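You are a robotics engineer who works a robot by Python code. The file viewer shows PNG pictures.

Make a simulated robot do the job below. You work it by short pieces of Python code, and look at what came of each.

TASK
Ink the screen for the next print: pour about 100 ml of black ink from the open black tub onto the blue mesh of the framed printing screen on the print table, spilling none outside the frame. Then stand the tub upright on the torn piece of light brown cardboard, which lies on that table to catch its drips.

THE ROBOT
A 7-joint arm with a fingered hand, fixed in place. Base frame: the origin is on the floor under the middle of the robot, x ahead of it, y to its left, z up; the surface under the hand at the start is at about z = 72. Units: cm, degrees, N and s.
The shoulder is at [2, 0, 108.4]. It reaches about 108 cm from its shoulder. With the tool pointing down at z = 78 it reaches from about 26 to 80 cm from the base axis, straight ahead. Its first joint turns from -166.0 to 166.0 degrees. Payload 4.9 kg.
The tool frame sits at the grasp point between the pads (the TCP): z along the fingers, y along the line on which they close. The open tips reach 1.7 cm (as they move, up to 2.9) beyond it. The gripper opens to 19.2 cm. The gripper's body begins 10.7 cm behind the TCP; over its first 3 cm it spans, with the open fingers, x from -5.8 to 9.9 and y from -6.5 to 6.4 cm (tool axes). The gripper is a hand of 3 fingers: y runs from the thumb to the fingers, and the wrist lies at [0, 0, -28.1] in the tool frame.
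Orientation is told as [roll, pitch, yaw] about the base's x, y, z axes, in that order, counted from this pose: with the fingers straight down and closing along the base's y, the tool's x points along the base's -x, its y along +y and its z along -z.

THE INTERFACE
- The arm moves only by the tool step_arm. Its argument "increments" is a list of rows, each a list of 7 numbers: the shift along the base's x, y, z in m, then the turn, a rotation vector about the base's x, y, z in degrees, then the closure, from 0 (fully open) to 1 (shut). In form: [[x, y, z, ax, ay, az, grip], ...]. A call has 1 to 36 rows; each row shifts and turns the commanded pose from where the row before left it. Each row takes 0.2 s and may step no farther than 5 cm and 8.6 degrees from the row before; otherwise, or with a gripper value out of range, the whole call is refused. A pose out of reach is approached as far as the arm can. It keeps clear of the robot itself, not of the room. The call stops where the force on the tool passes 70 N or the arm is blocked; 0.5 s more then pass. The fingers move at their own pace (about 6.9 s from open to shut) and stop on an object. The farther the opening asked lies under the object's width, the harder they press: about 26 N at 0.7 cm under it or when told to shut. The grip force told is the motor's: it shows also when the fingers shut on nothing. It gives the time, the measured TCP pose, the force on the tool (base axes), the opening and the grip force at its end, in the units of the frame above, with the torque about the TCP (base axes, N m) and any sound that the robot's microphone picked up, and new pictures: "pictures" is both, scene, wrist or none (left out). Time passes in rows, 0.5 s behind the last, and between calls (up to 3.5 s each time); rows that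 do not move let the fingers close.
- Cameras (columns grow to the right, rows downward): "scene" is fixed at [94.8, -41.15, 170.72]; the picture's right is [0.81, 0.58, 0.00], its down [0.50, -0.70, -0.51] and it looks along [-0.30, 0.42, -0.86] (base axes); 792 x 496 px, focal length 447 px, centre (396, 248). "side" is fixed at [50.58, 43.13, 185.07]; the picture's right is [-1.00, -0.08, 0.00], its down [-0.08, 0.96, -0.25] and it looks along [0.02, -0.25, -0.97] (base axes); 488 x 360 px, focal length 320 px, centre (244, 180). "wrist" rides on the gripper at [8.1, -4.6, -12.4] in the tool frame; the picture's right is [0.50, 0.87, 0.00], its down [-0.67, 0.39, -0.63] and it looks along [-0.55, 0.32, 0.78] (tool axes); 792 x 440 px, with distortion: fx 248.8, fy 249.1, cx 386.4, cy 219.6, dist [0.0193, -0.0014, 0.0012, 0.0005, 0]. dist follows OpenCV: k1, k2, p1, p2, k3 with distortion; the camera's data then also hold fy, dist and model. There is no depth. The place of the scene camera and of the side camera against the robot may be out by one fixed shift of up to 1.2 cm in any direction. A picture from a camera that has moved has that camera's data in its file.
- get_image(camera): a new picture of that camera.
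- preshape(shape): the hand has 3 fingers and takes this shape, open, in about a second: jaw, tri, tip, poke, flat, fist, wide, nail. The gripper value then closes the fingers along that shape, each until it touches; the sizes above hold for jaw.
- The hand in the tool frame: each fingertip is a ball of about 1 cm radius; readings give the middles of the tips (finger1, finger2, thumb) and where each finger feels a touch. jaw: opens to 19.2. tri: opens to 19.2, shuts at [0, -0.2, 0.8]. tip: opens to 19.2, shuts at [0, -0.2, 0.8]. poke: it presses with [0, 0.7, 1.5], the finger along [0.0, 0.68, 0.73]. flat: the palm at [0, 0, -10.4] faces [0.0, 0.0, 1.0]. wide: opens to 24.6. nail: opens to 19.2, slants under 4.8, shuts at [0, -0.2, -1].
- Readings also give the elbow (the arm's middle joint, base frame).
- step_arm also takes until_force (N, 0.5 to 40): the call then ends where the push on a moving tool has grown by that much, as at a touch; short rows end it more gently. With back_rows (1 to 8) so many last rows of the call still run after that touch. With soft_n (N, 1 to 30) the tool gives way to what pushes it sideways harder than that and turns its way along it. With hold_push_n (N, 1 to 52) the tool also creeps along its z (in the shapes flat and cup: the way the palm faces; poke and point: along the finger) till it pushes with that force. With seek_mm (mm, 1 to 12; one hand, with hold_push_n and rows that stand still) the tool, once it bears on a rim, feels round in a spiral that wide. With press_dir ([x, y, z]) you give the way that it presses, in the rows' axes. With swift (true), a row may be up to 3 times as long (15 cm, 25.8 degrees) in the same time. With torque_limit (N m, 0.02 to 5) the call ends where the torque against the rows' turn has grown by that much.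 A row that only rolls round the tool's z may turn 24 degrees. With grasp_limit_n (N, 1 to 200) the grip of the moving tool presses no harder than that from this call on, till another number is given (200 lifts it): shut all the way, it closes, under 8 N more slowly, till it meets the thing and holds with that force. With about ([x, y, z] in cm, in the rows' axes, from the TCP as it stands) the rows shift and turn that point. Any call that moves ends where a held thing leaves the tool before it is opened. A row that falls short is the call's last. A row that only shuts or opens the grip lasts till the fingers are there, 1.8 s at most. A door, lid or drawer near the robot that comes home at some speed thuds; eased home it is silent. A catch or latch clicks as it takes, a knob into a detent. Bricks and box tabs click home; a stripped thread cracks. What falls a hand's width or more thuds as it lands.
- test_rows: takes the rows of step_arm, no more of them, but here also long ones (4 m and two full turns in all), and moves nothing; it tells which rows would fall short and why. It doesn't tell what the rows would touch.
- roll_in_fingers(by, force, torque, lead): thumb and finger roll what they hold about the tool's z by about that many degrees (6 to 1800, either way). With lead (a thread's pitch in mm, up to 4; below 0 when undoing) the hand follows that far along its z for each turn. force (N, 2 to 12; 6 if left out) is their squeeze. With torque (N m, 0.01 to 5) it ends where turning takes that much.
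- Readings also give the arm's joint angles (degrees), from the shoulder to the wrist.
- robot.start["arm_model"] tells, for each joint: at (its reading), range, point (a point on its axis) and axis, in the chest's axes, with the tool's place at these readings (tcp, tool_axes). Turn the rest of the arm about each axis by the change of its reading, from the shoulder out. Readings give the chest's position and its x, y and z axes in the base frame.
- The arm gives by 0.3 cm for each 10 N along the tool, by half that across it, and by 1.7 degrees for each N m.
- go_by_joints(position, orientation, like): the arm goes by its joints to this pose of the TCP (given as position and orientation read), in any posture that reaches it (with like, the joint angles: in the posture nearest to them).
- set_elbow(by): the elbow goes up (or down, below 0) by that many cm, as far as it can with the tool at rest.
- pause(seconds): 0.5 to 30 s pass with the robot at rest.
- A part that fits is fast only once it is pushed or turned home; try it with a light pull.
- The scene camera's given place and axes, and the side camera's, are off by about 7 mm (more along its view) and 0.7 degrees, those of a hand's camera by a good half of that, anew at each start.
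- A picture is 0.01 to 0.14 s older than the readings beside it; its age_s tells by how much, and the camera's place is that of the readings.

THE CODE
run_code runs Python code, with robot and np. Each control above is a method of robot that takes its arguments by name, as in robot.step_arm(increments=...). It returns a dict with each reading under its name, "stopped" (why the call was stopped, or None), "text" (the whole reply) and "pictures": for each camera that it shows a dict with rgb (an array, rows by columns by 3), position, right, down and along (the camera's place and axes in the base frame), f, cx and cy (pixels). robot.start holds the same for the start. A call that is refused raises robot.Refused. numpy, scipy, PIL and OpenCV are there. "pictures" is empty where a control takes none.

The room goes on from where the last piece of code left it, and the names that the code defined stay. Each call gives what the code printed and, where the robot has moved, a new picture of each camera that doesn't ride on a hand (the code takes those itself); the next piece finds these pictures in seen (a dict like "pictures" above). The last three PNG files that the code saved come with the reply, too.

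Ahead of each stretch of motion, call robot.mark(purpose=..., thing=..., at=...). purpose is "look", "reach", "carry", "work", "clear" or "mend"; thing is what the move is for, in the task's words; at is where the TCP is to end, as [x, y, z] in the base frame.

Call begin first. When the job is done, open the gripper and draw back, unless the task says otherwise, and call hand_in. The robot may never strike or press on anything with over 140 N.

Request:
begin()

```text
The code runs in /workdir/runs/start0.
time: 0.0
position: [52.42, -11.82, 100.7]
orientation: [-0.1, 0.1, 0.1]
force: [-0.4, -0.3, 0.1]
ft_torque: [-0.01, -0.03, 0.02]
grip_width: 19.18
grip_force: 0.0
shape: jaw
fingertips: [[9.07, 5.28, 0.84], [-9.09, 5.32, 0.76], [0.04, -10.68, 0.76]]
joint angles: [5.6, 5.6, 12.6, 95.6, 0.0, 66.2, -95.6]
elbow: [13.13, -1.1, 142.21]
chest position: [0.03, -0.05, 108.41]
chest axes: [[1.0, -0.0002, -0.0001], [0.0002, 1.0, 0.0], [0.0001, 0.0, 1.0]]
at 0 s; pictures: scene, side
```

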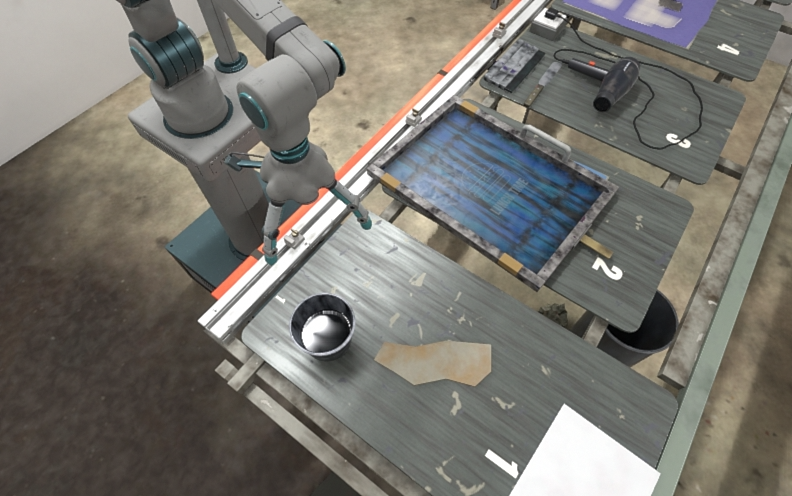

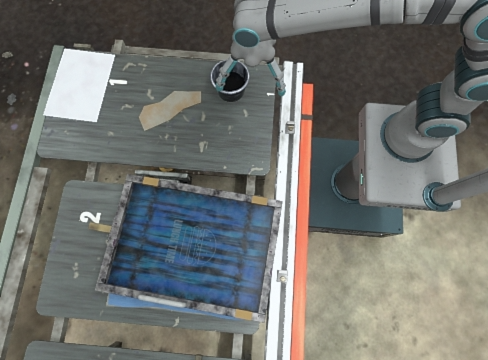

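```python
from PIL import Image
import cv2
print(robot.start.keys())
print(robot.start['arm_model'])
P={}
for c in ['scene','side','wrist']:
    r=robot.get_image(camera=c)
    P[c]=r['pictures'][c]
    print({k:v for k,v in P[c].items() if k!='rgb'})
def crop(p,box,s,name):
    im=Image.fromarray(np.asarray(p['rgb']).astype(np.uint8)).crop(box)
    im=im.resize((im.width*s,im.height*s),Image.BICUBIC); im.save(name)
crop(P['scene'],(270,270,390,380),8,'a.png')
crop(P['side'],(190,40,280,120),10,'b.png')
crop(P['wrist'],(0,0,792,440),2,'c.png')
```

```text
dict_keys(['stopped', 'text', 'time', 'position', 'orientation', 'force', 'ft_torque', 'grip_width', 'grip_force', 'shape', 'fingertips', 'joint angles', 'elbow', 'chest position', 'chest axes', 'pictures', 'arm_model'])
{'at': [5.56, 5.65, 12.57, 95.62, 0.0, 66.16, -95.55], 'range': [[-164.0, 164.0], [-84.0, 118.0], [-26.0, 95.0], [2.0, 147.0], [-164.0, 164.0], [-115.0, 115.0], [-172.0, 172.0]], 'point': [[1.99, 0.0, -17.32], [1.99, 0.0, 0.02], [3.76, -0.18, 18.02], [13.14, -1.09, 33.96], [27.0, -2.44, 32.14], [52.42, -11.77, 20.57], [52.42, -11.77, 13.57]], 'axis': [[0.0001, 0.0, -1.0], [0.097, 0.9953, 0.0], [0.097, 0.9953, 0.0], [0.097, 0.9953, 0.0], [0.9104, -0.0887, -0.404], [0.0969, 0.9953, 0.0], [0.0001, 0.0, -1.0]], 'slides': [False, False, False, False, False, False, False], 'tcp': [52.42, -11.77, -7.55], 'tool_axes': [[-1.0, 0.0002, -0.0001], [0.0002, 1.0, 0.0], [0.0001, 0.0, -1.0]]}
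{'position': array([ 94.8 , -41.15, 170.72]), 'right': array([0.8138, 0.5812, 0.    ]), 'down': array([ 0.4989, -0.6986, -0.5128]), 'along': array([-0.298 ,  0.4173, -0.8585]), 'f': 446.8, 'cx': 396.0, 'cy': 248.0, 'age_s': 0.131}
{'position': array([ 50.58,  43.13, 185.07]), 'right': array([-0.9966, -0.083 ,  0.    ]), 'down': array([-0.0803,  0.9638, -0.2541]), 'along': array([ 0.0211, -0.2532, -0.9672]), 'f': 319.7, 'cx': 244.0, 'cy': 180.0, 'age_s': 0.122}
{'position': array([ 44.38, -16.36, 113.23]), 'right': array([-4.999e-01,  8.661e-01, -7.000e-04]), 'down': array([0.6709, 0.3876, 0.6321]), 'along': array([ 0.5478,  0.3156, -0.7748]), 'f': 248.8, 'cx': 386.4, 'cy': 219.6, 'fy': 249.1, 'dist': array([ 0.0193, -0.0014,  0.0012,  0.0005,  0.    ]), 'model': 'radial', 'age_s': 0.128}
at 0 s; pictures: a.png, b.png, c.png
```

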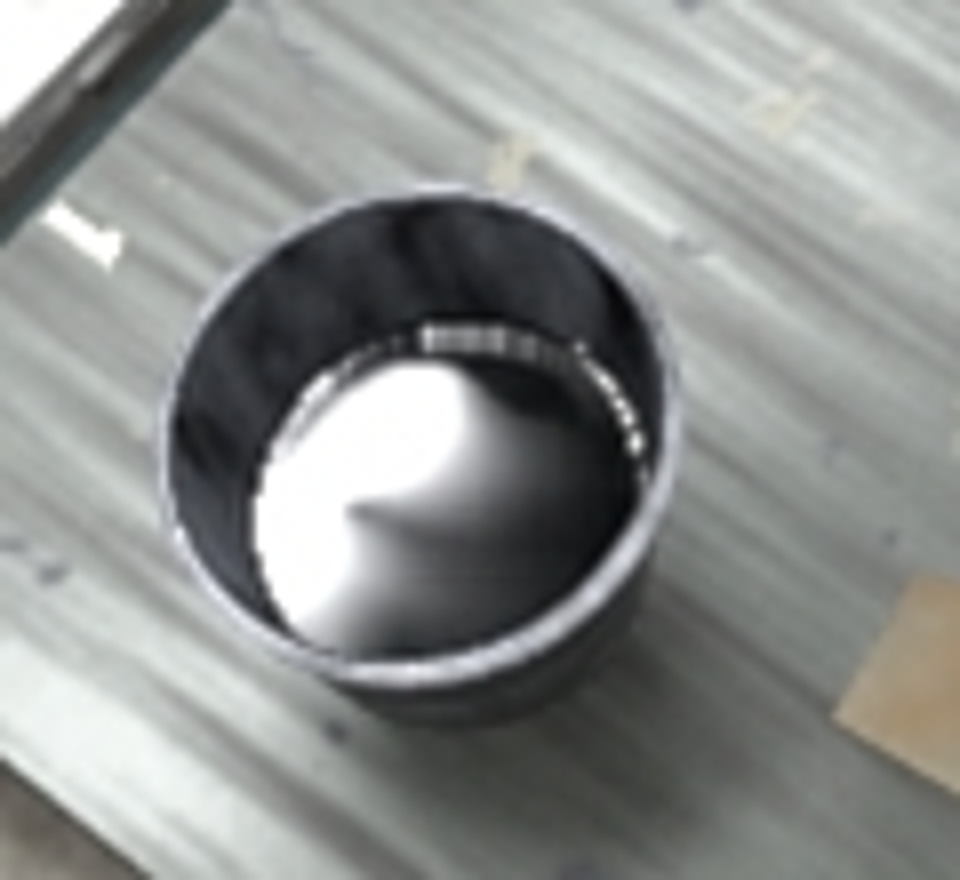

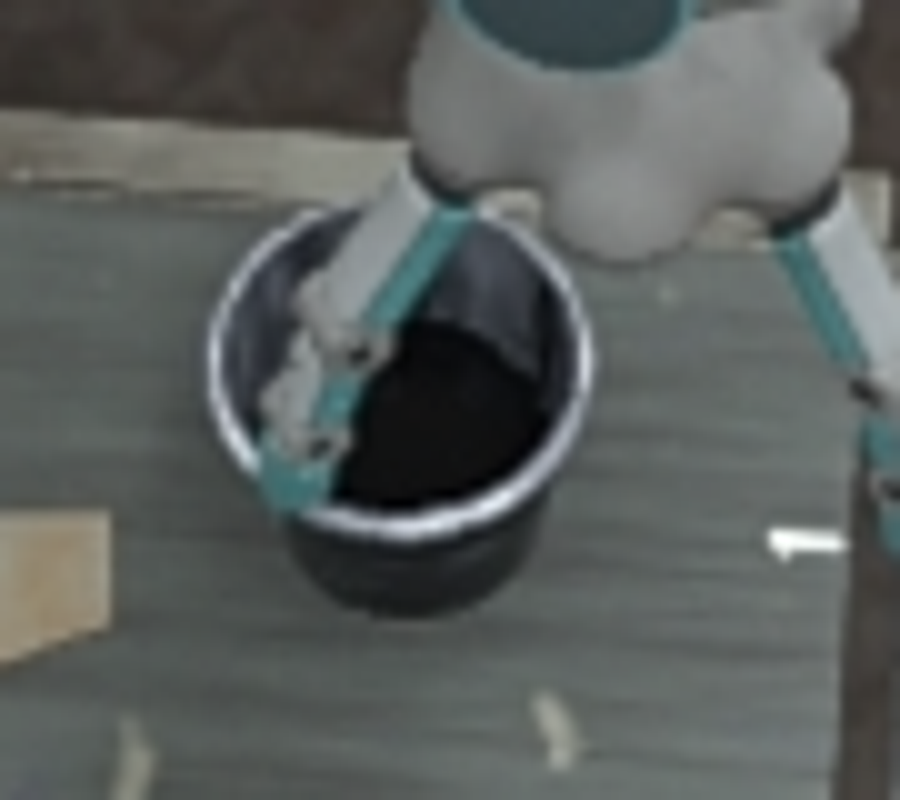

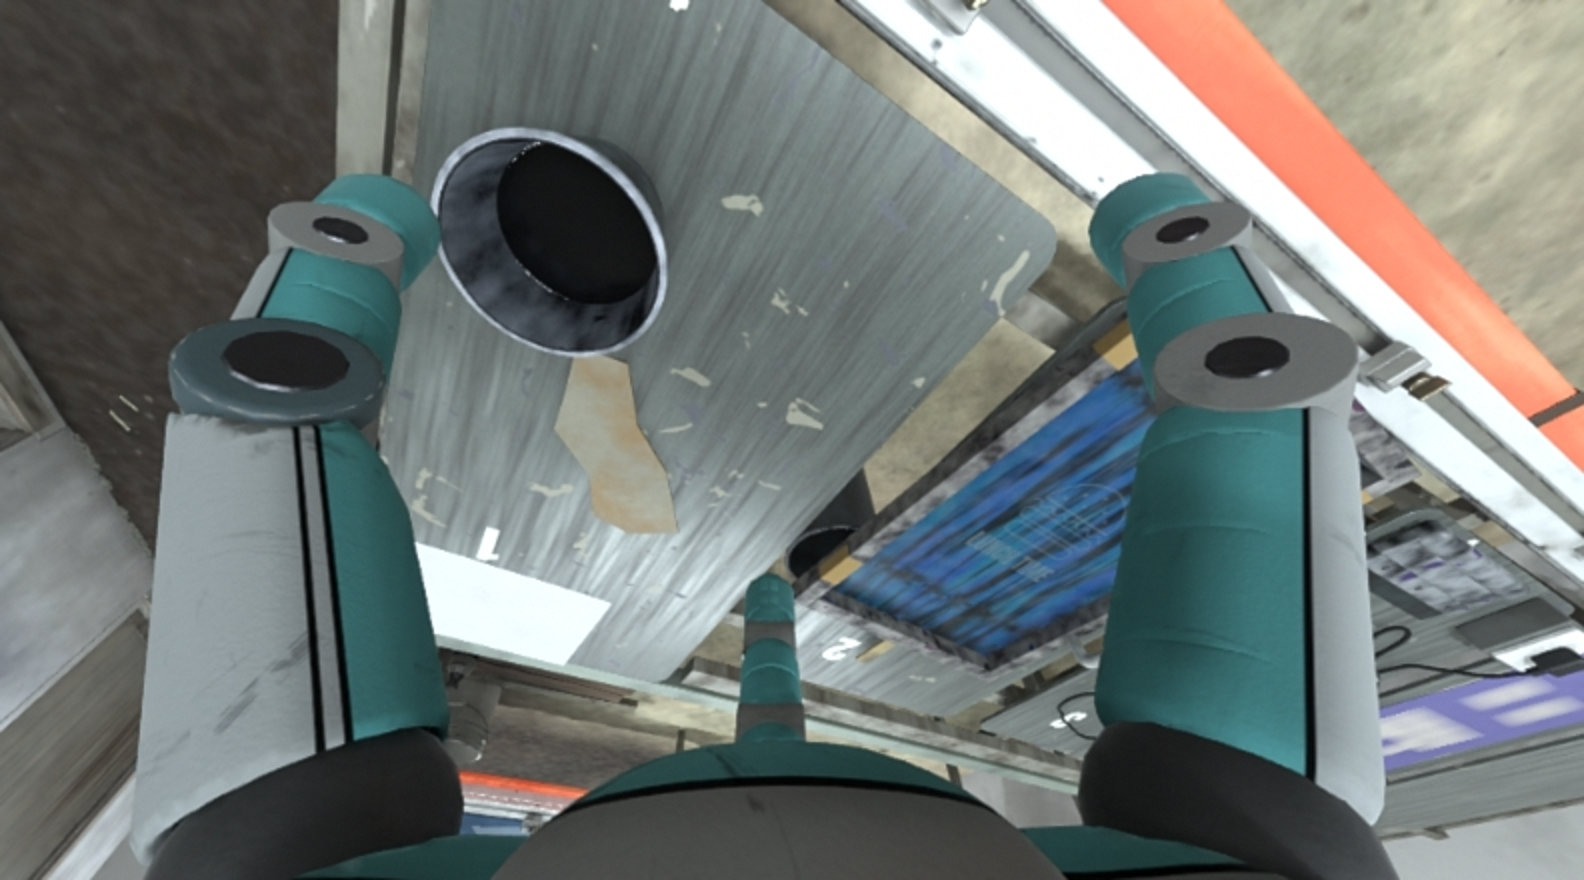

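```python
from scipy.optimize import least_squares
from scipy.spatial.transform import Rotation as Rot
def ray(p,u,v):
    if 'dist' in p:
        K=np.array([[p['f'],0,p['cx']],[0,p['fy'],p['cy']],[0,0,1]])
        x,y=cv2.undistortPoints(np.array([[[u,v]]],float),K,np.array(p['dist']))[0,0]
    else:
        x,y=(u-p['cx'])/p['f'],(v-p['cy'])/p['f']
    d=np.array(p['along'])+x*np.array(p['right'])+y*np.array(p['down'])
    return np.array(p['position'],float),d/np.linalg.norm(d)
def onz(p,u,v,z):
    o,d=ray(p,u,v); return o+d*(z-o[2])/d[2]
def proj(p,X):
    X=np.atleast_2d(X)-np.array(p['position'])
    c=np.c_[X@p['right'],X@p['down'],X@p['along']]
    if 'dist' in p:
        K=np.array([[p['f'],0,p['cx']],[0,p['fy'],p['cy']],[0,0,1]])
        return cv2.projectPoints(c.astype(float),np.zeros(3),np.zeros(3),K,np.array(p['dist']))[0][:,0]
    return np.c_[p['cx']+p['f']*c[:,0]/c[:,2],p['cy']+p['f']*c[:,1]/c[:,2]]
def tri(obs):
    A=np.zeros((3,3));b=np.zeros(3);R=[]
    for p,u,v in obs:
        o,d=ray(p,u,v);M=np.eye(3)-np.outer(d,d);A+=M;b+=M@o;R.append((o,M))
    X=np.linalg.solve(A,b)
    return X,[round(float(np.linalg.norm(M@(X-o))),2) for o,M in R]
rim={'scene':[(270+u/8,270+v/8) for u,v in [(440,190),(300,222),(200,330),(165,450),(205,580),(300,655),(400,675),(520,645),(620,565),(672,430),(640,300),(550,215)]],
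'side':[(190+u/10,40+v/10) for u,v in [(213,365),(235,280),(290,225),(520,230),(570,290),(588,360),(560,445),(490,505),(400,528),(330,517),(240,450)]],
'wrist':[(u/2,v/2) for u,v in [(520,131),(465,150),(438,205),(450,268),(500,325),(580,355),(640,330),(664,270),(645,205),(590,150)]]}
def fit(rim,P,x0):
    def res(x):
        r=[]
        for c,pts in rim.items():
            for u,v in pts:
                X=onz(P[c],u,v,x[2]); r.append(np.hypot(X[0]-x[0],X[1]-x[1])-x[3])
        return r
    s=least_squares(res,x0);return s.x,np.std(s.fun)
print(fit(rim,P,[60,-20,82,7]))
for a,b in [('scene','side'),('scene','wrist'),('side','wrist')]:
    print(a,b,fit({a:rim[a],b:rim[b]},P,[60,-20,82,7]))
crop(P['scene'],(360,320,510,400),8,'a.png')
crop(P['side'],(125,75,225,145),10,'b.png')
crop(P['wrist'],(250,160,370,280),8,'c.png')
```

```text
(array([ 61.34028173, -22.43195126,  81.54877633,   6.830456  ]), np.float64(0.44232877953299854))
scene side (array([ 61.6101584 , -22.20844991,  82.05420686,   6.77392626]), np.float64(0.38534468280193385))
scene wrist (array([ 61.41746994, -22.23970182,  81.0854873 ,   6.87858209]), np.float64(0.45382810372615534))
side wrist (array([ 61.15681892, -22.91207277,  81.24592062,   6.89987333]), np.float64(0.14337308539386212))
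at 0 s; pictures: a.png, b.png, c.png
```

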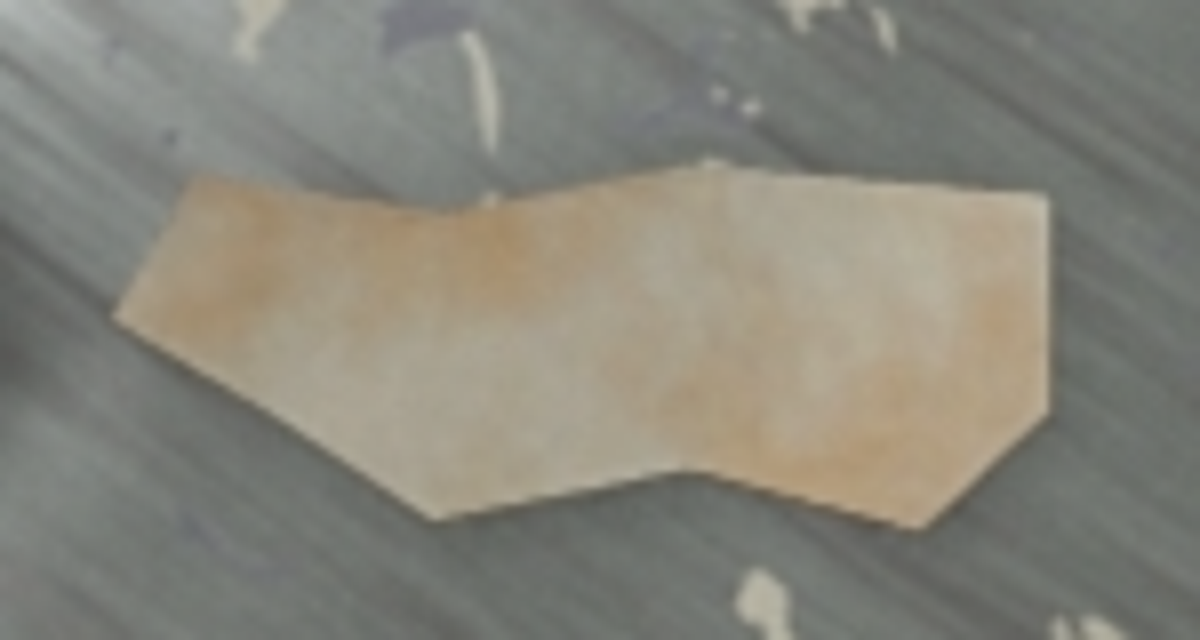

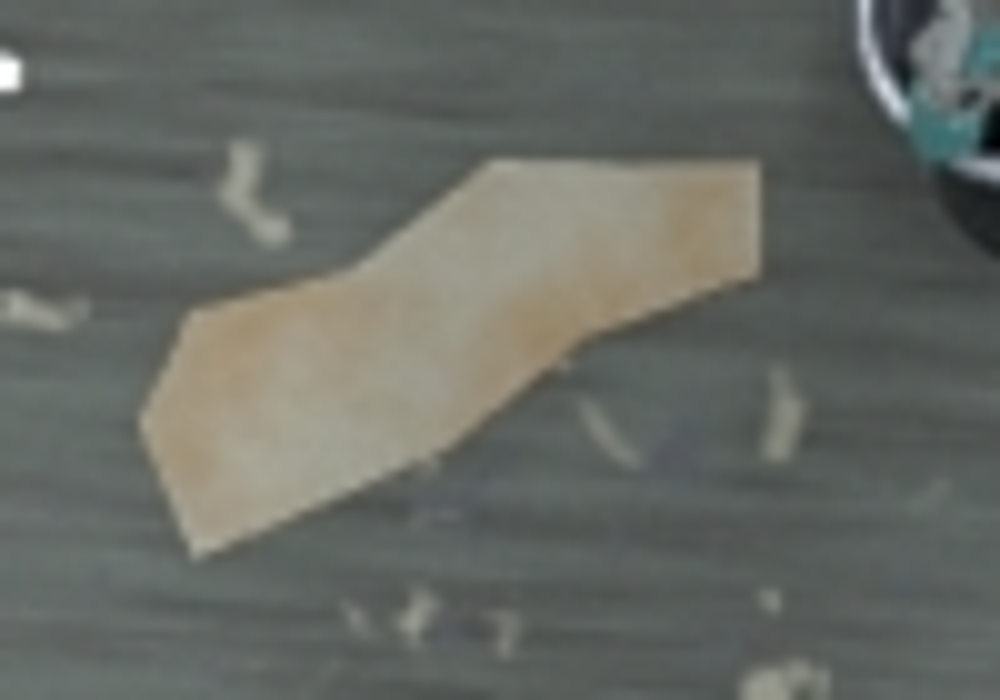

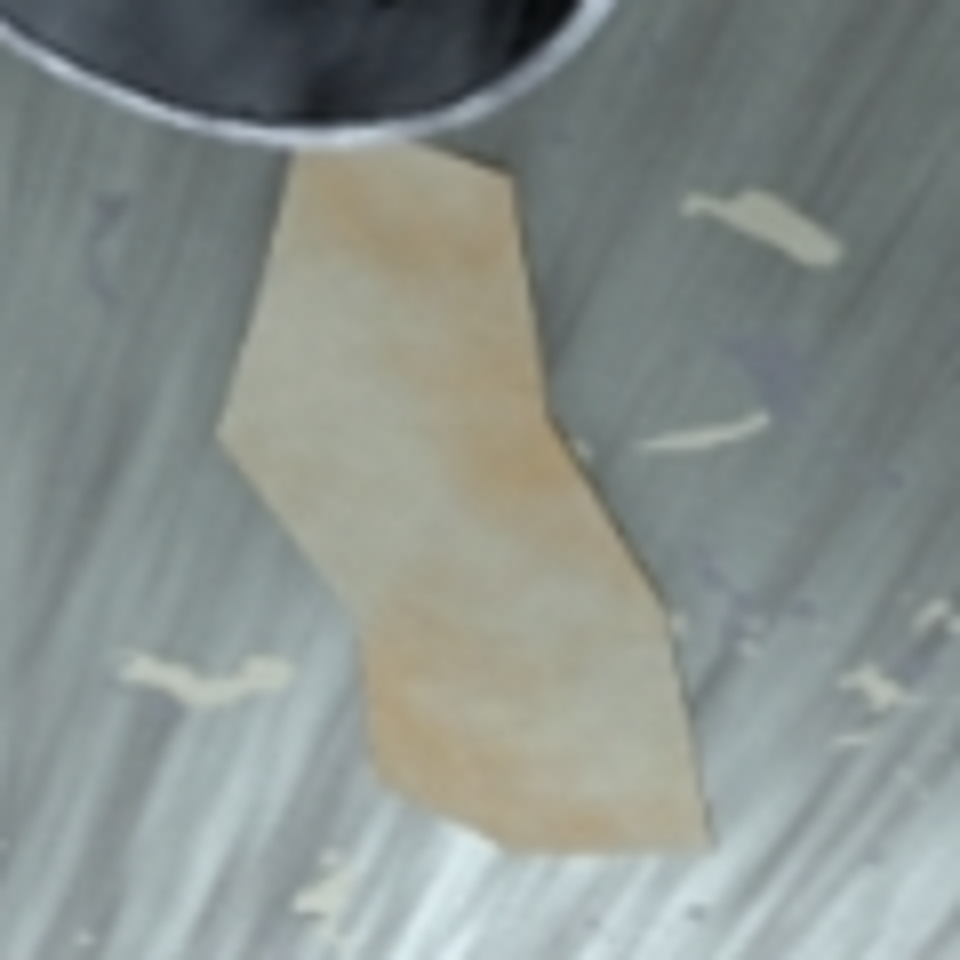

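```python
def S(u,v): return (360+u/8-.5,320+v/8-.5)
def D(u,v): return (125+u/10-.5,75+v/10-.5)
def W(u,v): return (250+u/8-.5,160+v/8-.5)
card=[(S(198,175),D(762,273),W(513,178)),(S(112,318),D(760,160),None),(S(432,522),D(490,160),W(217,432)),(S(690,468),D(355,268),W(360,625)),(S(922,530),D(190,315),W(380,780)),(S(1050,410),D(140,420),W(510,853)),(S(1048,195),D(195,560),W(715,850)),(S(715,165),D(440,452),W(665,605)),(S(450,213),D(590,335),W(550,415))]
for s,d,w in card:
    obs=[(P['scene'],*s),(P['side'],*d)]+([(P['wrist'],*w)] if w else [])
    X,e=tri(obs);print(X.round(1),e,[onz(o[0],o[1],o[2],72.2)[:2].round(1) for o in obs])
crop(P['scene'],(350,80,650,310),4,'a.png')
crop(P['side'],(70,150,310,340),5,'b.png')
crop(P['wrist'],(200,45,360,195),7,'c.png')
```

```text
[ 72.5 -15.8  72.6] [0.82, 0.38, 0.54] [array([ 72.9, -15. ]), array([ 72.5, -16.4]), array([ 72.3, -16.2])]
[ 73.3 -20.3  73.6] [0.45, 0.45] [array([ 73.3, -19.8]), array([ 73.2, -21.3])]
[ 83.6 -19.9  72.6] [0.66, 0.29, 0.52] [array([ 83.8, -19.2]), array([ 83.8, -20.4]), array([ 83.4, -20.3])]
[ 88.3 -14.7  72.7] [0.78, 0.4, 0.47] [array([ 88.7, -13.9]), array([ 88.3, -15.3]), array([ 88.3, -15. ])]
[ 94.4 -12.3  72.5] [0.63, 0.33, 0.39] [array([ 94.7, -11.7]), array([ 94.4, -12.8]), array([ 94.3, -12.5])]
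[95.6 -7.7 72.6] [0.79, 0.36, 0.51] [array([95.9, -6.8]), array([95.6, -8.2]), array([95.6, -8. ])]
[92.6 -2.2 72.4] [0.71, 0.36, 0.46] [array([92.9, -1.4]), array([92.6, -2.7]), array([92.2, -2.5])]
[84.1 -7.3 72.2] [1.19, 0.6, 0.75] [array([84.7, -6.2]), array([83.9, -7.9]), array([83.3, -7.8])]
[ 78.9 -12.6  72.5] [0.9, 0.47, 0.55] [array([ 79.3, -11.8]), array([ 78.8, -13.3]), array([ 78.5, -13. ])]
at 0 s; pictures: a.png, b.png, c.png
```

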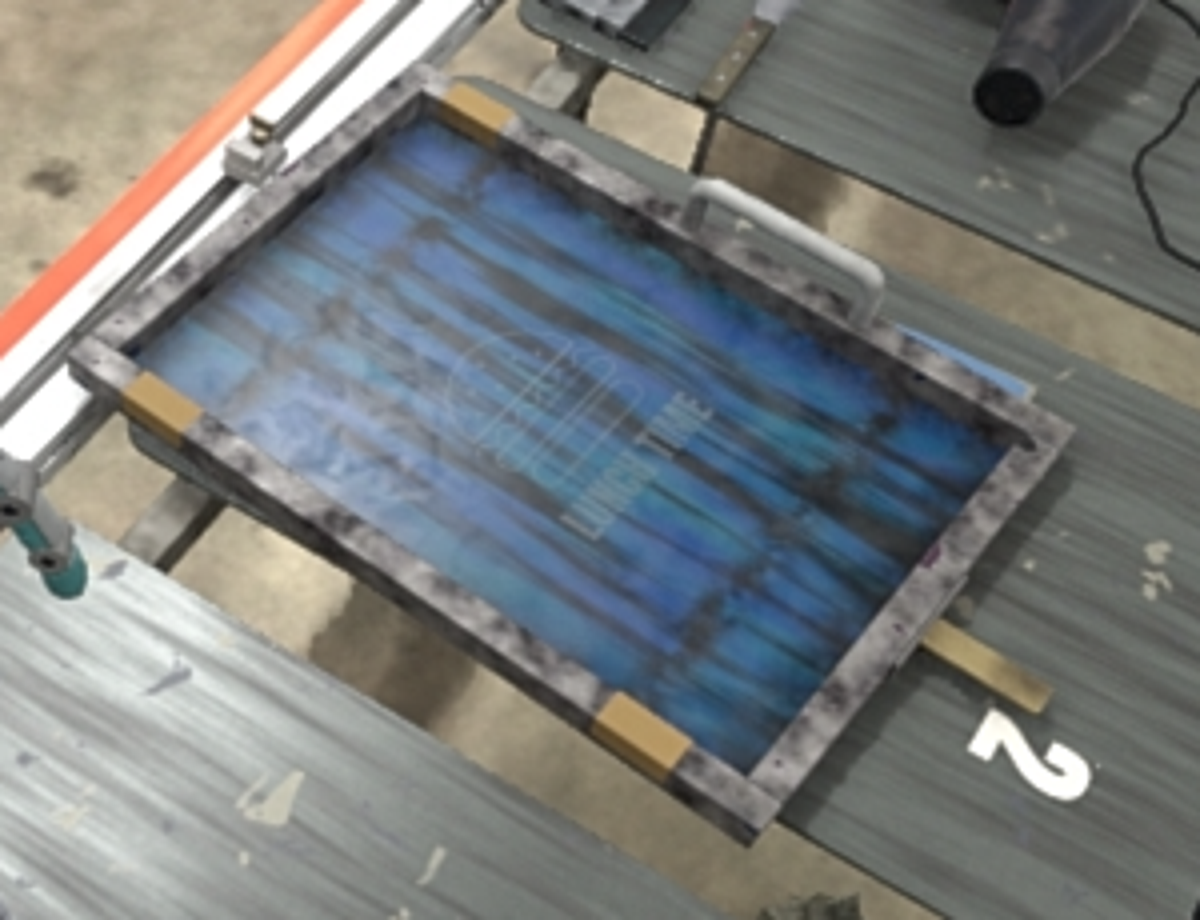

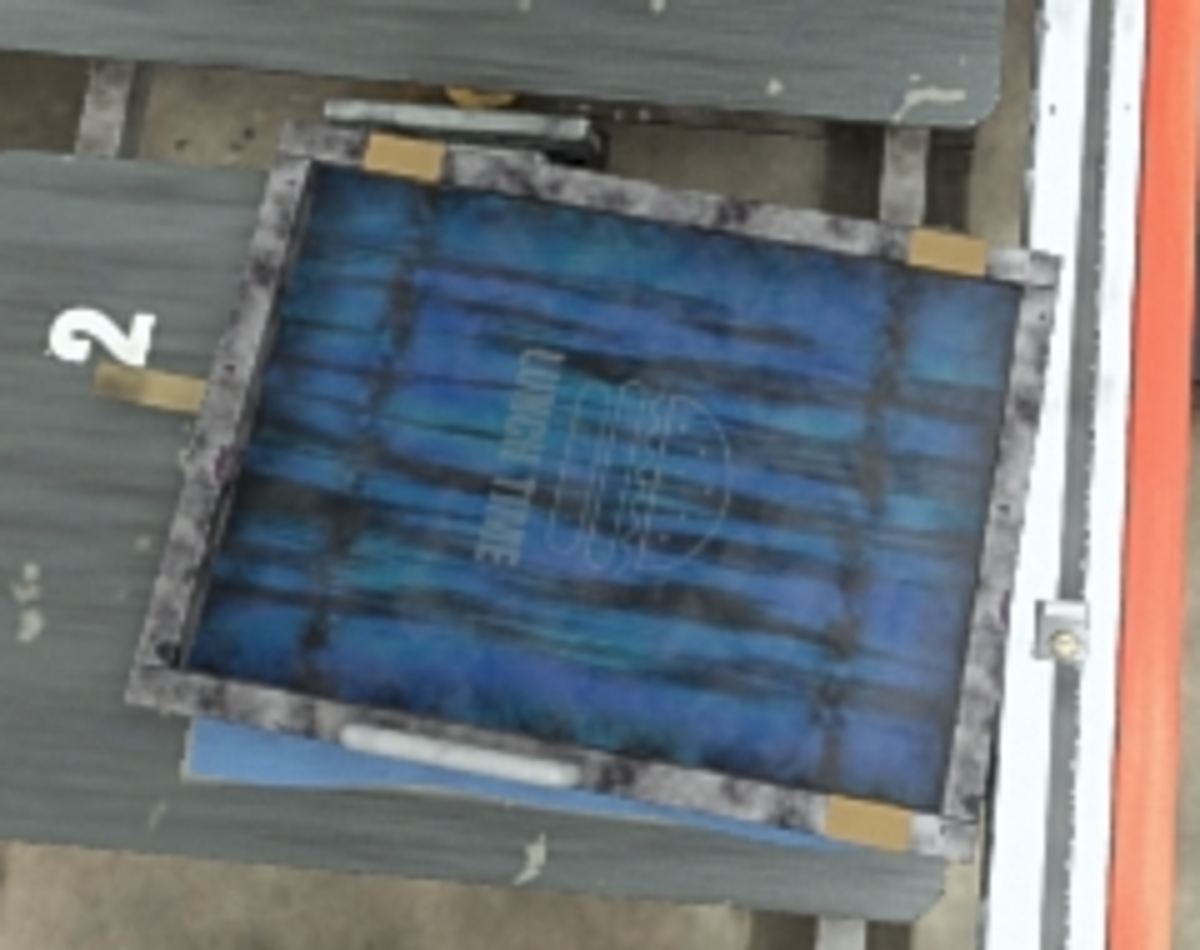

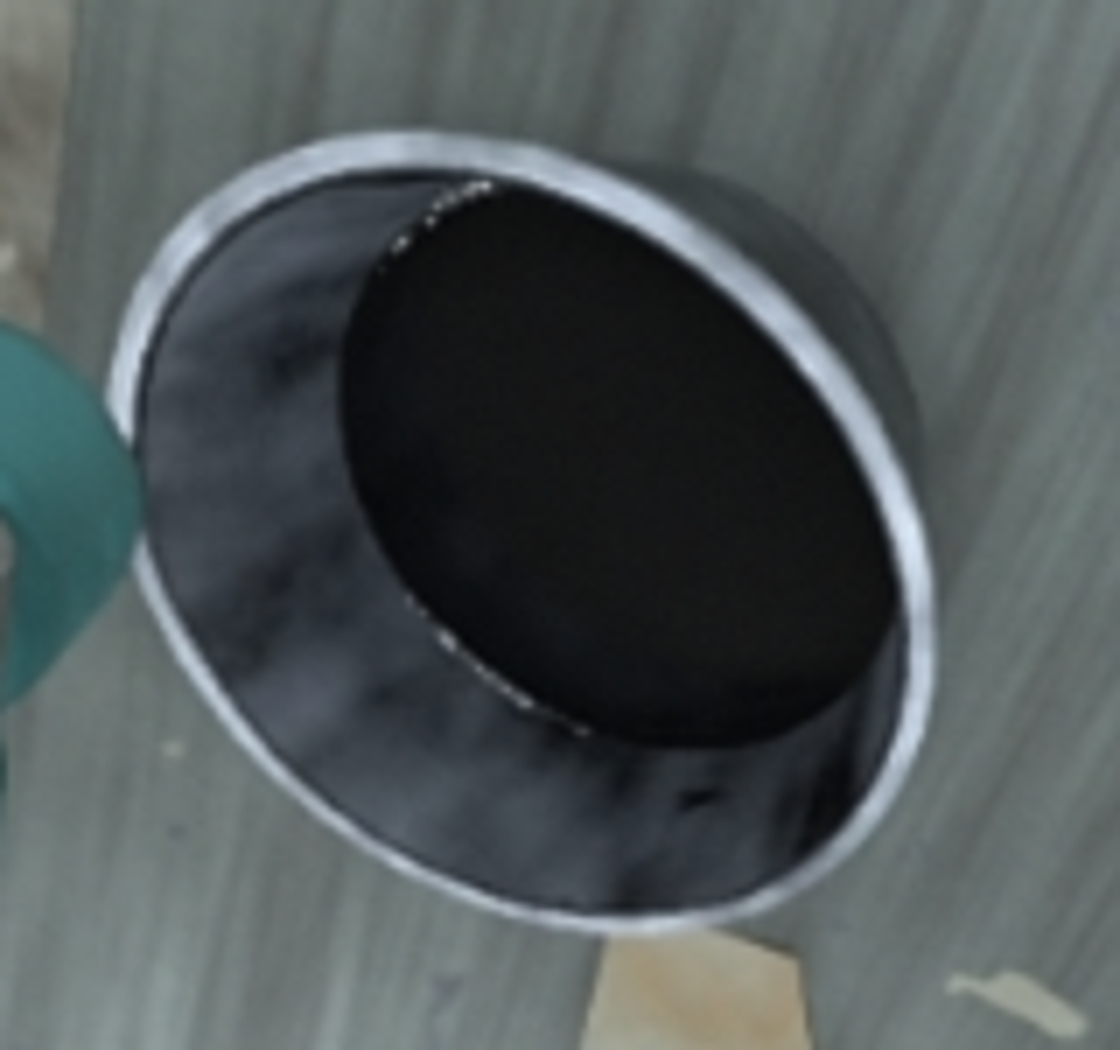

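```python
def S2(u,v): return (350+u/4-.5,80+v/4-.5)
def D2(u,v): return (70+u/5-.5,150+v/5-.5)
def W2(u,v): return (200+u/7-.5,45+v/7-.5)
def S0(u,v): return (270+u/8-.5,270+v/8-.5)
def D0(u,v): return (190+u/10-.5,40+v/10-.5)
def W0(u,v): return (u/2-.5,v/2-.5)
pts=[dict(scene=s,side=d,**({'wrist':w} if w else {})) for s,d,w in card]
pts.pop(7)
ncard=len(pts)
pts+= [dict(scene=S2(68,352),side=D2(1060,260)),dict(scene=S2(422,62),side=D2(972,862)),dict(scene=S2(1076,428),side=D2(125,703)),dict(scene=S2(760,830),side=D2(285,120)),
 dict(scene=S0(85,237),side=D0(803,542),wrist=W0(678,0)),
 dict(scene=S2(1045,700),side=D2(97,378)),
 dict(scene=S0(160,180),side=D0(667,293),wrist=W0(595,47))]
pts.pop(-3)
cams=['scene','side','wrist']
def adj(x):
    Q={}
    for i,c in enumerate(cams):
        p=dict(P[c]);R=Rot.from_rotvec(np.radians(x[6*i+3:6*i+6])).as_matrix()
        p['position']=P[c]['position']+x[6*i:6*i+3]
        for k in['right','down','along']:p[k]=R@P[c][k]
        Q[c]=p
    return Q
rimin={'wrist':[W2(*a) for a in [(400,168),(300,185),(210,255),(155,350),(135,430),(160,580),(230,705),(330,815),(450,882),(600,915),(720,905),(820,850),(885,760),(906,660),(890,530),(830,400),(730,290),(620,218),(500,178)]],
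 'scene':[S0(*a) for a in [(440,197),(300,232),(208,335),(171,450),(213,572),(305,645),(400,660),(515,630),(607,553),(662,430),(632,305),(545,222)]]}
rimout={'wrist':[W2(*a) for a in [(400,128),(280,157),(180,232),(120,345),(150,600),(310,820),(450,900),(600,935),(730,922),(835,865),(905,770),(937,650),(918,500),(850,365),(750,260),(630,180),(520,142)]],
 'scene':[S0(*a) for a in [(440,183),(158,450),(198,587),(295,667),(400,690),(525,660),(630,575),(681,430),(648,295)]],
 'side':[D0(*a) for a in [(206,365),(229,275),(596,360),(569,450),(495,517),(400,541),(232,455)]]}
base={'wrist':[W2(*a) for a in [(690,172),(770,210),(850,285),(900,370)]],'scene':[S0(*a) for a in [(400,722),(470,728),(540,708),(600,662)]],'side':[D0(*a) for a in [(320,585),(370,612),(420,618),(480,598),(525,555)]]}
ink={'wrist':[W2(*a) for a in [(470,188),(400,243),(352,320),(338,400),(360,510),(415,605),(490,680),(590,733),(700,750),(800,725),(870,660)]],'side':[D0(*a) for a in [(430,322),(480,338),(520,370),(545,405)]]}
X0=np.array([tri([(P[c],*uv) for c,uv in q.items()])[0] for q in pts])
def res(x):
    Q=adj(x[:18]);t=x[18:27];X=x[27:].reshape(-1,3);r=[]
    for i,c in enumerate(cams):
        k=.55 if c=='wrist' else 1
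        r+=list(x[6*i:6*i+3]/(0.6*k))+list(x[6*i+3:6*i+6]/(0.45*k))
    for q,Xi in zip(pts,X):
        for c,uv in q.items(): r+=list((proj(Q[c],Xi)[0]-uv)/0.6)
    cx,cy,zt,ri,ro,z0,rb,zi,rk=t
    r+=list((X[:ncard,2]-z0-0.25)/0.1);r.append((z0-72)/0.5);r.append((X[-1,2]-z0)/0.05)
    for dat,z,rr in[(rimin,zt,ri),(rimout,zt-0.15,ro),(base,z0,rb),(ink,zi,rk)]:
        for c,L in dat.items():
            for u,v in L:
                Y=onz(Q[c],u,v,z);r.append((np.hypot(Y[0]-cx,Y[1]-cy)-rr)/0.15)
    return np.array(r)
s=least_squares(res,np.r_[np.zeros(18),61,-22.5,81.5,6.6,7.1,72,5.5,75,5.5,X0.ravel()])
np.set_printoptions(suppress=True,precision=2,linewidth=150)
print(s.x[:18].reshape(3,6));print('cx,cy,zt,ri,ro,z0,rb,zi,rk',s.x[18:27]);print(s.x[27:].reshape(-1,3));print(np.std(s.fun))
Q=adj(s.x[:18]);camadj=s.x[:18].copy()
```

```text
[[-0.81 -0.41  0.56  0.02 -2.02  1.73]
 [-1.73  0.2  -0.84  0.25 -1.67  0.15]
 [ 0.77  0.06 -0.28  1.25 -1.22 -0.76]]
cx,cy,zt,ri,ro,z0,rb,zi,rk [ 63.17 -22.67  80.05   6.77   7.34  72.84   6.33  74.23   5.74]
[[ 74.28 -15.77  72.73]
 [ 75.33 -20.73  72.95]
 [ 85.46 -19.82  72.8 ]
 [ 90.29 -14.53  72.93]
 [ 96.32 -12.1   72.99]
 [ 97.47  -7.4   73.08]
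 [ 94.29  -1.98  73.05]
 [ 80.7  -12.51  72.8 ]
 [ 40.05  20.95  72.31]
 [ 43.64  61.01  72.84]
 [ 99.32  56.02  76.11]
 [ 96.42  16.18  75.52]
 [106.33  35.41  75.19]
 [ 51.85 -24.29  73.21]]
3.368172391071639
at 0 s; pictures: none, as the robot has not moved
```

```python
for q in pts: print(tri([(P[c],*uv) for c,uv in q.items()]))
pts_all=pts
pts=pts_all[:-1]
X0=np.array([tri([(P[c],*uv) for c,uv in q.items()])[0] for q in pts])
def res(x):
    Q=adj(x[:18]);t=x[18:27];X=x[27:].reshape(-1,3);r=[]
    for i,c in enumerate(cams):
        k=.55 if c=='wrist' else 1
        r+=list(x[6*i:6*i+3]/(0.6*k))+list(x[6*i+3:6*i+6]/(0.45*k))
    for q,Xi in zip(pts,X):
        for c,uv in q.items(): r+=list((proj(Q[c],Xi)[0]-uv)/0.7)
    cx,cy,zt,ri,ro,z0,rb,zi,rk=t
    r+=list((X[:ncard,2]-z0-0.25)/0.1);r.append((z0-72)/0.5)
    for dat,z,rr in[(rimin,zt,ri),(rimout,zt-0.15,ro),(base,z0,rb),(ink,zi,rk)]:
        for c,L in dat.items():
            for u,v in L:
                Y=onz(Q[c],u,v,z);r.append((np.hypot(Y[0]-cx,Y[1]-cy)-rr)/0.15)
    return np.array(r)
s=least_squares(res,np.r_[np.zeros(18),61,-22.5,81.5,6.6,7.1,72,5.5,75,5.5,X0.ravel()],loss='soft_l1')
print(s.x[:18].reshape(3,6));print('cx,cy,zt,ri,ro,z0,rb,zi,rk',s.x[18:27]);print(s.x[27:].reshape(-1,3));print(np.std(s.fun));print(s.fun)
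Q=adj(s.x[:18]);camadj=s.x[:18].copy()
```

```text
(array([ 72.5 , -15.83,  72.59]), [0.82, 0.38, 0.54])
(array([ 73.25, -20.28,  73.63]), [0.45, 0.45])
(array([ 83.57, -19.9 ,  72.57]), [0.66, 0.29, 0.52])
(array([ 88.33, -14.7 ,  72.66]), [0.78, 0.4, 0.47])
(array([ 94.41, -12.32,  72.51]), [0.63, 0.33, 0.39])
(array([95.58, -7.69, 72.65]), [0.79, 0.36, 0.51])
(array([92.58, -2.21, 72.4 ]), [0.71, 0.36, 0.46])
(array([ 78.9 , -12.63,  72.47]), [0.9, 0.47, 0.55])
(array([39.67, 21.31, 75.72]), [0.38, 0.38])
(array([43.6 , 60.72, 75.47]), [0.89, 0.89])
(array([98.97, 55.59, 75.34]), [0.58, 0.58])
(array([95.18, 15.73, 75.73]), [0.4, 0.4])
(array([105.5 ,  34.81,  74.46]), [0.51, 0.51])
(array([ 51.18, -22.67,  84.97]), [2.21, 1.47, 2.31])
[[-0.05 -0.2  -0.11 -0.25  0.51  0.28]
 [ 0.01 -0.03  0.14  0.15  0.29 -0.07]
 [ 0.01  0.07 -0.12  0.34  0.09 -0.01]]
cx,cy,zt,ri,ro,z0,rb,zi,rk [ 60.8  -22.56  81.65   6.51   7.07  72.28   5.28  75.92   5.55]
[[ 71.87 -15.89  72.53]
 [ 72.4  -20.62  72.54]
 [ 82.84 -19.94  72.52]
 [ 87.67 -14.72  72.53]
 [ 93.65 -12.37  72.51]
 [ 94.85  -7.73  72.54]
 [ 91.77  -2.32  72.51]
 [ 78.2  -12.68  72.51]
 [ 38.5   21.13  75.06]
 [ 42.45  60.82  74.75]
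 [ 98.12  55.62  74.62]
 [ 94.38  15.6   74.97]
 [104.71  34.78  73.7 ]]
0.4999104097371486
[-0.08 -0.34 -0.18 -0.55  1.13  0.61  0.02 -0.04  0.24  0.32  0.63 -0.17  0.03  0.2  -0.37  1.38  0.35 -0.06 -0.2   0.1  -0.37  0.3   0.05 -0.07
 -0.17  0.26 -0.03  0.72  0.28 -0.1   0.44  0.08 -0.24 -0.   -0.27  0.05 -0.53  0.44 -0.03 -0.1   0.14 -0.47 -0.14 -0.08 -0.44 -0.11 -0.38  0.57
 -0.26  0.22  0.57  0.08 -0.11 -0.04  0.09 -0.17  0.03  0.36 -1.02 -0.04 -0.45  0.4  -0.06  0.55  0.64  0.1   0.78 -0.32 -1.12 -0.09 -1.    0.3
  0.09 -0.    0.11 -0.02  0.22  0.    0.33 -0.09  0.02 -0.    0.03 -0.01  0.09  0.15 -0.03  0.09 -0.13  0.17 -0.16 -0.17  0.55  0.07  0.26 -0.5
 -0.58  0.04  0.36  0.44  1.46  0.77 -0.13  0.11 -0.01  0.05 -0.02  0.3   0.75  0.62  0.39  0.03  0.25  0.96 -0.76  0.08 -0.47 -0.19 -0.62 -0.99
 -1.35 -0.46 -0.81 -0.12 -0.31 -0.77 -1.02 -0.8  -0.55  1.16  0.54 -0.1  -0.47 -0.81 -0.95 -0.18  0.66  0.96  0.52  0.32 -0.16 -0.18 -1.14 -0.76
 -0.09  0.56  0.56  0.34 -0.95 -1.02  0.21  1.8   0.69  0.24  0.52  0.92  0.39  0.15  0.12 -0.08 -0.11  0.69  0.53  0.36 -0.05 -0.68 -0.28  0.13
 -0.35 -0.39  0.45 -0.32 -0.07  0.29  0.46  0.39  0.42  0.04 -0.29 -0.2  -0.27 -0.52 -0.43 -0.44  0.52]
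at 0 s; pictures: none, as the robot has not moved
```

```python
R0=np.diag([-1.,1,-1])
def Rof(o): return Rot.from_euler('xyz',o,degrees=True).as_matrix()@R0
st=robot.start
Rt=Rof(st['orientation']);pt=np.array(st['position'])
def toolray(p,u,v,Rt,pt):
    o,d=ray(p,u,v);return Rt.T@(o-pt),Rt.T@d
for name,er,L in[('f1',np.array([.866,.5,0]),[(1182,230),(1247,357)]),('th',np.array([0,-1.,0]),[(340,231),(285,360)])]:
    n=np.cross([0,0,1],er)
    for (u,v) in L:
        o,d=toolray(P['wrist'],u/2-.5,v/2-.5,Rt,pt);n2=n*np.sign(n@o)
        for off in(1.0,1.3):
            X=o+d*(off-n2@o)/(n2@d);print(name,off,round(X@er,2),round(X[2],2))
print(proj(P['wrist'],pt+np.array(st['fingertips'])@Rt.T)*2, proj(Q['wrist'],pt+np.array(st['fingertips'])@Rt.T)*2)
for c in['scene','side']: print(c,proj(Q[c],pt+np.array(st['fingertips'])@Rt.T))
poly=np.array([(71.87,-15.89),(72.4,-20.62),(82.84,-19.94),(87.67,-14.72),(93.65,-12.37),(94.85,-7.73),(91.77,-2.32),onz(Q['side'],*card[7][1],72.5)[:2],(78.2,-12.68)],np.float32)
M=cv2.moments(poly);print('centroid',M['m10']/M['m00'],M['m01']/M['m00'],cv2.minAreaRect(poly))
for tilt in(0,6,9,12):
    tgt=np.array([84.3,-12.4,80.5]);az=np.arctan2(tgt[1],tgt[0]-2)
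    Rr=Rot.from_rotvec([0,0,az])*Rot.from_rotvec([0,-np.radians(tilt),0])
    r=robot.test_rows(increments=[list((tgt-pt)/100)+list(Rr.as_rotvec(degrees=True))+[0]]);print(tilt,r['text'])
def crop2(p,box,s,name,marks=()):
    im=Image.fromarray(np.asarray(p['rgb']).astype(np.uint8)).crop(box)
    im=np.array(im.resize((im.width*s,im.height*s),Image.BICUBIC))
    for u,v in marks: cv2.circle(im,(int((u+.5-box[0])*s),int((v+.5-box[1])*s)),2,(255,0,0),-1)
    Image.fromarray(im).save(name)
tips=pt+np.array(st['fingertips'])@Rt.T
crop2(P['scene'],(200,30,400,290),4,'a.png',proj(Q['scene'],tips))
crop2(P['side'],(190,0,320,120),8,'b.png',proj(Q['side'],tips))
```

```text
f1 1.0 10.32 -1.79
f1 1.3 10.08 -2.25
f1 1.0 8.98 -5.76
f1 1.3 8.8 -6.05
th 1.0 10.5 -2.04
th 1.3 10.25 -2.49
th 1.0 9.01 -5.82
th 1.3 8.82 -6.11
[[1125.63  230.33]
 [ 772.9   590.24]
 [ 404.82  226.39]] [[1122.98  228.41]
 [ 770.13  591.16]
 [ 394.38  225.83]]
scene [[294.44 181.53]
 [365.18 224.16]
 [271.77 259.44]]
side [[280.63  92.88]
 [219.73  88.37]
 [254.19  44.36]]
centroid 84.07091012843503 -12.57528181290228 ((83.4349365234375, -13.39771556854248), (26.363603591918945, 10.035371780395508), 35.002681732177734)
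0 would fall short: row 1 (row 1: the arm is stretched; short by 4.7 cm and 1.0 degrees; no clear posture reaches the last pose from here; it does with the tool turned by [18.0, -24.0, 0.0] degrees about the base axes)
fingertips at the last pose, as now bent (base frame): [[76.1, -5.8, 79.8], [94.1, -8.5, 79.8], [82.7, -22.8, 79.8]]
6 would fall short: row 1 (row 1: the arm is stretched; short by 1.3 cm and 0.0 degrees; no clear posture reaches the last pose from here; it does with the tool turned by [-2.0, -15.0, 0.0] degrees about the base axes)
fingertips at the last pose, as now bent (base frame): [[76.2, -5.8, 78.9], [94.1, -8.5, 80.8], [82.8, -22.8, 79.8]]
9 every row is in reach
fingertips at the last pose, as now bent (base frame): [[76.3, -5.8, 78.4], [94.1, -8.5, 81.2], [82.9, -22.8, 79.8]]
12 every row is in reach
fingertips at the last pose, as now bent (base frame): [[76.5, -5.8, 77.9], [94.1, -8.5, 81.7], [82.9, -22.9, 79.8]]
at 0 s; pictures: scene, side, a.png, b.png
```

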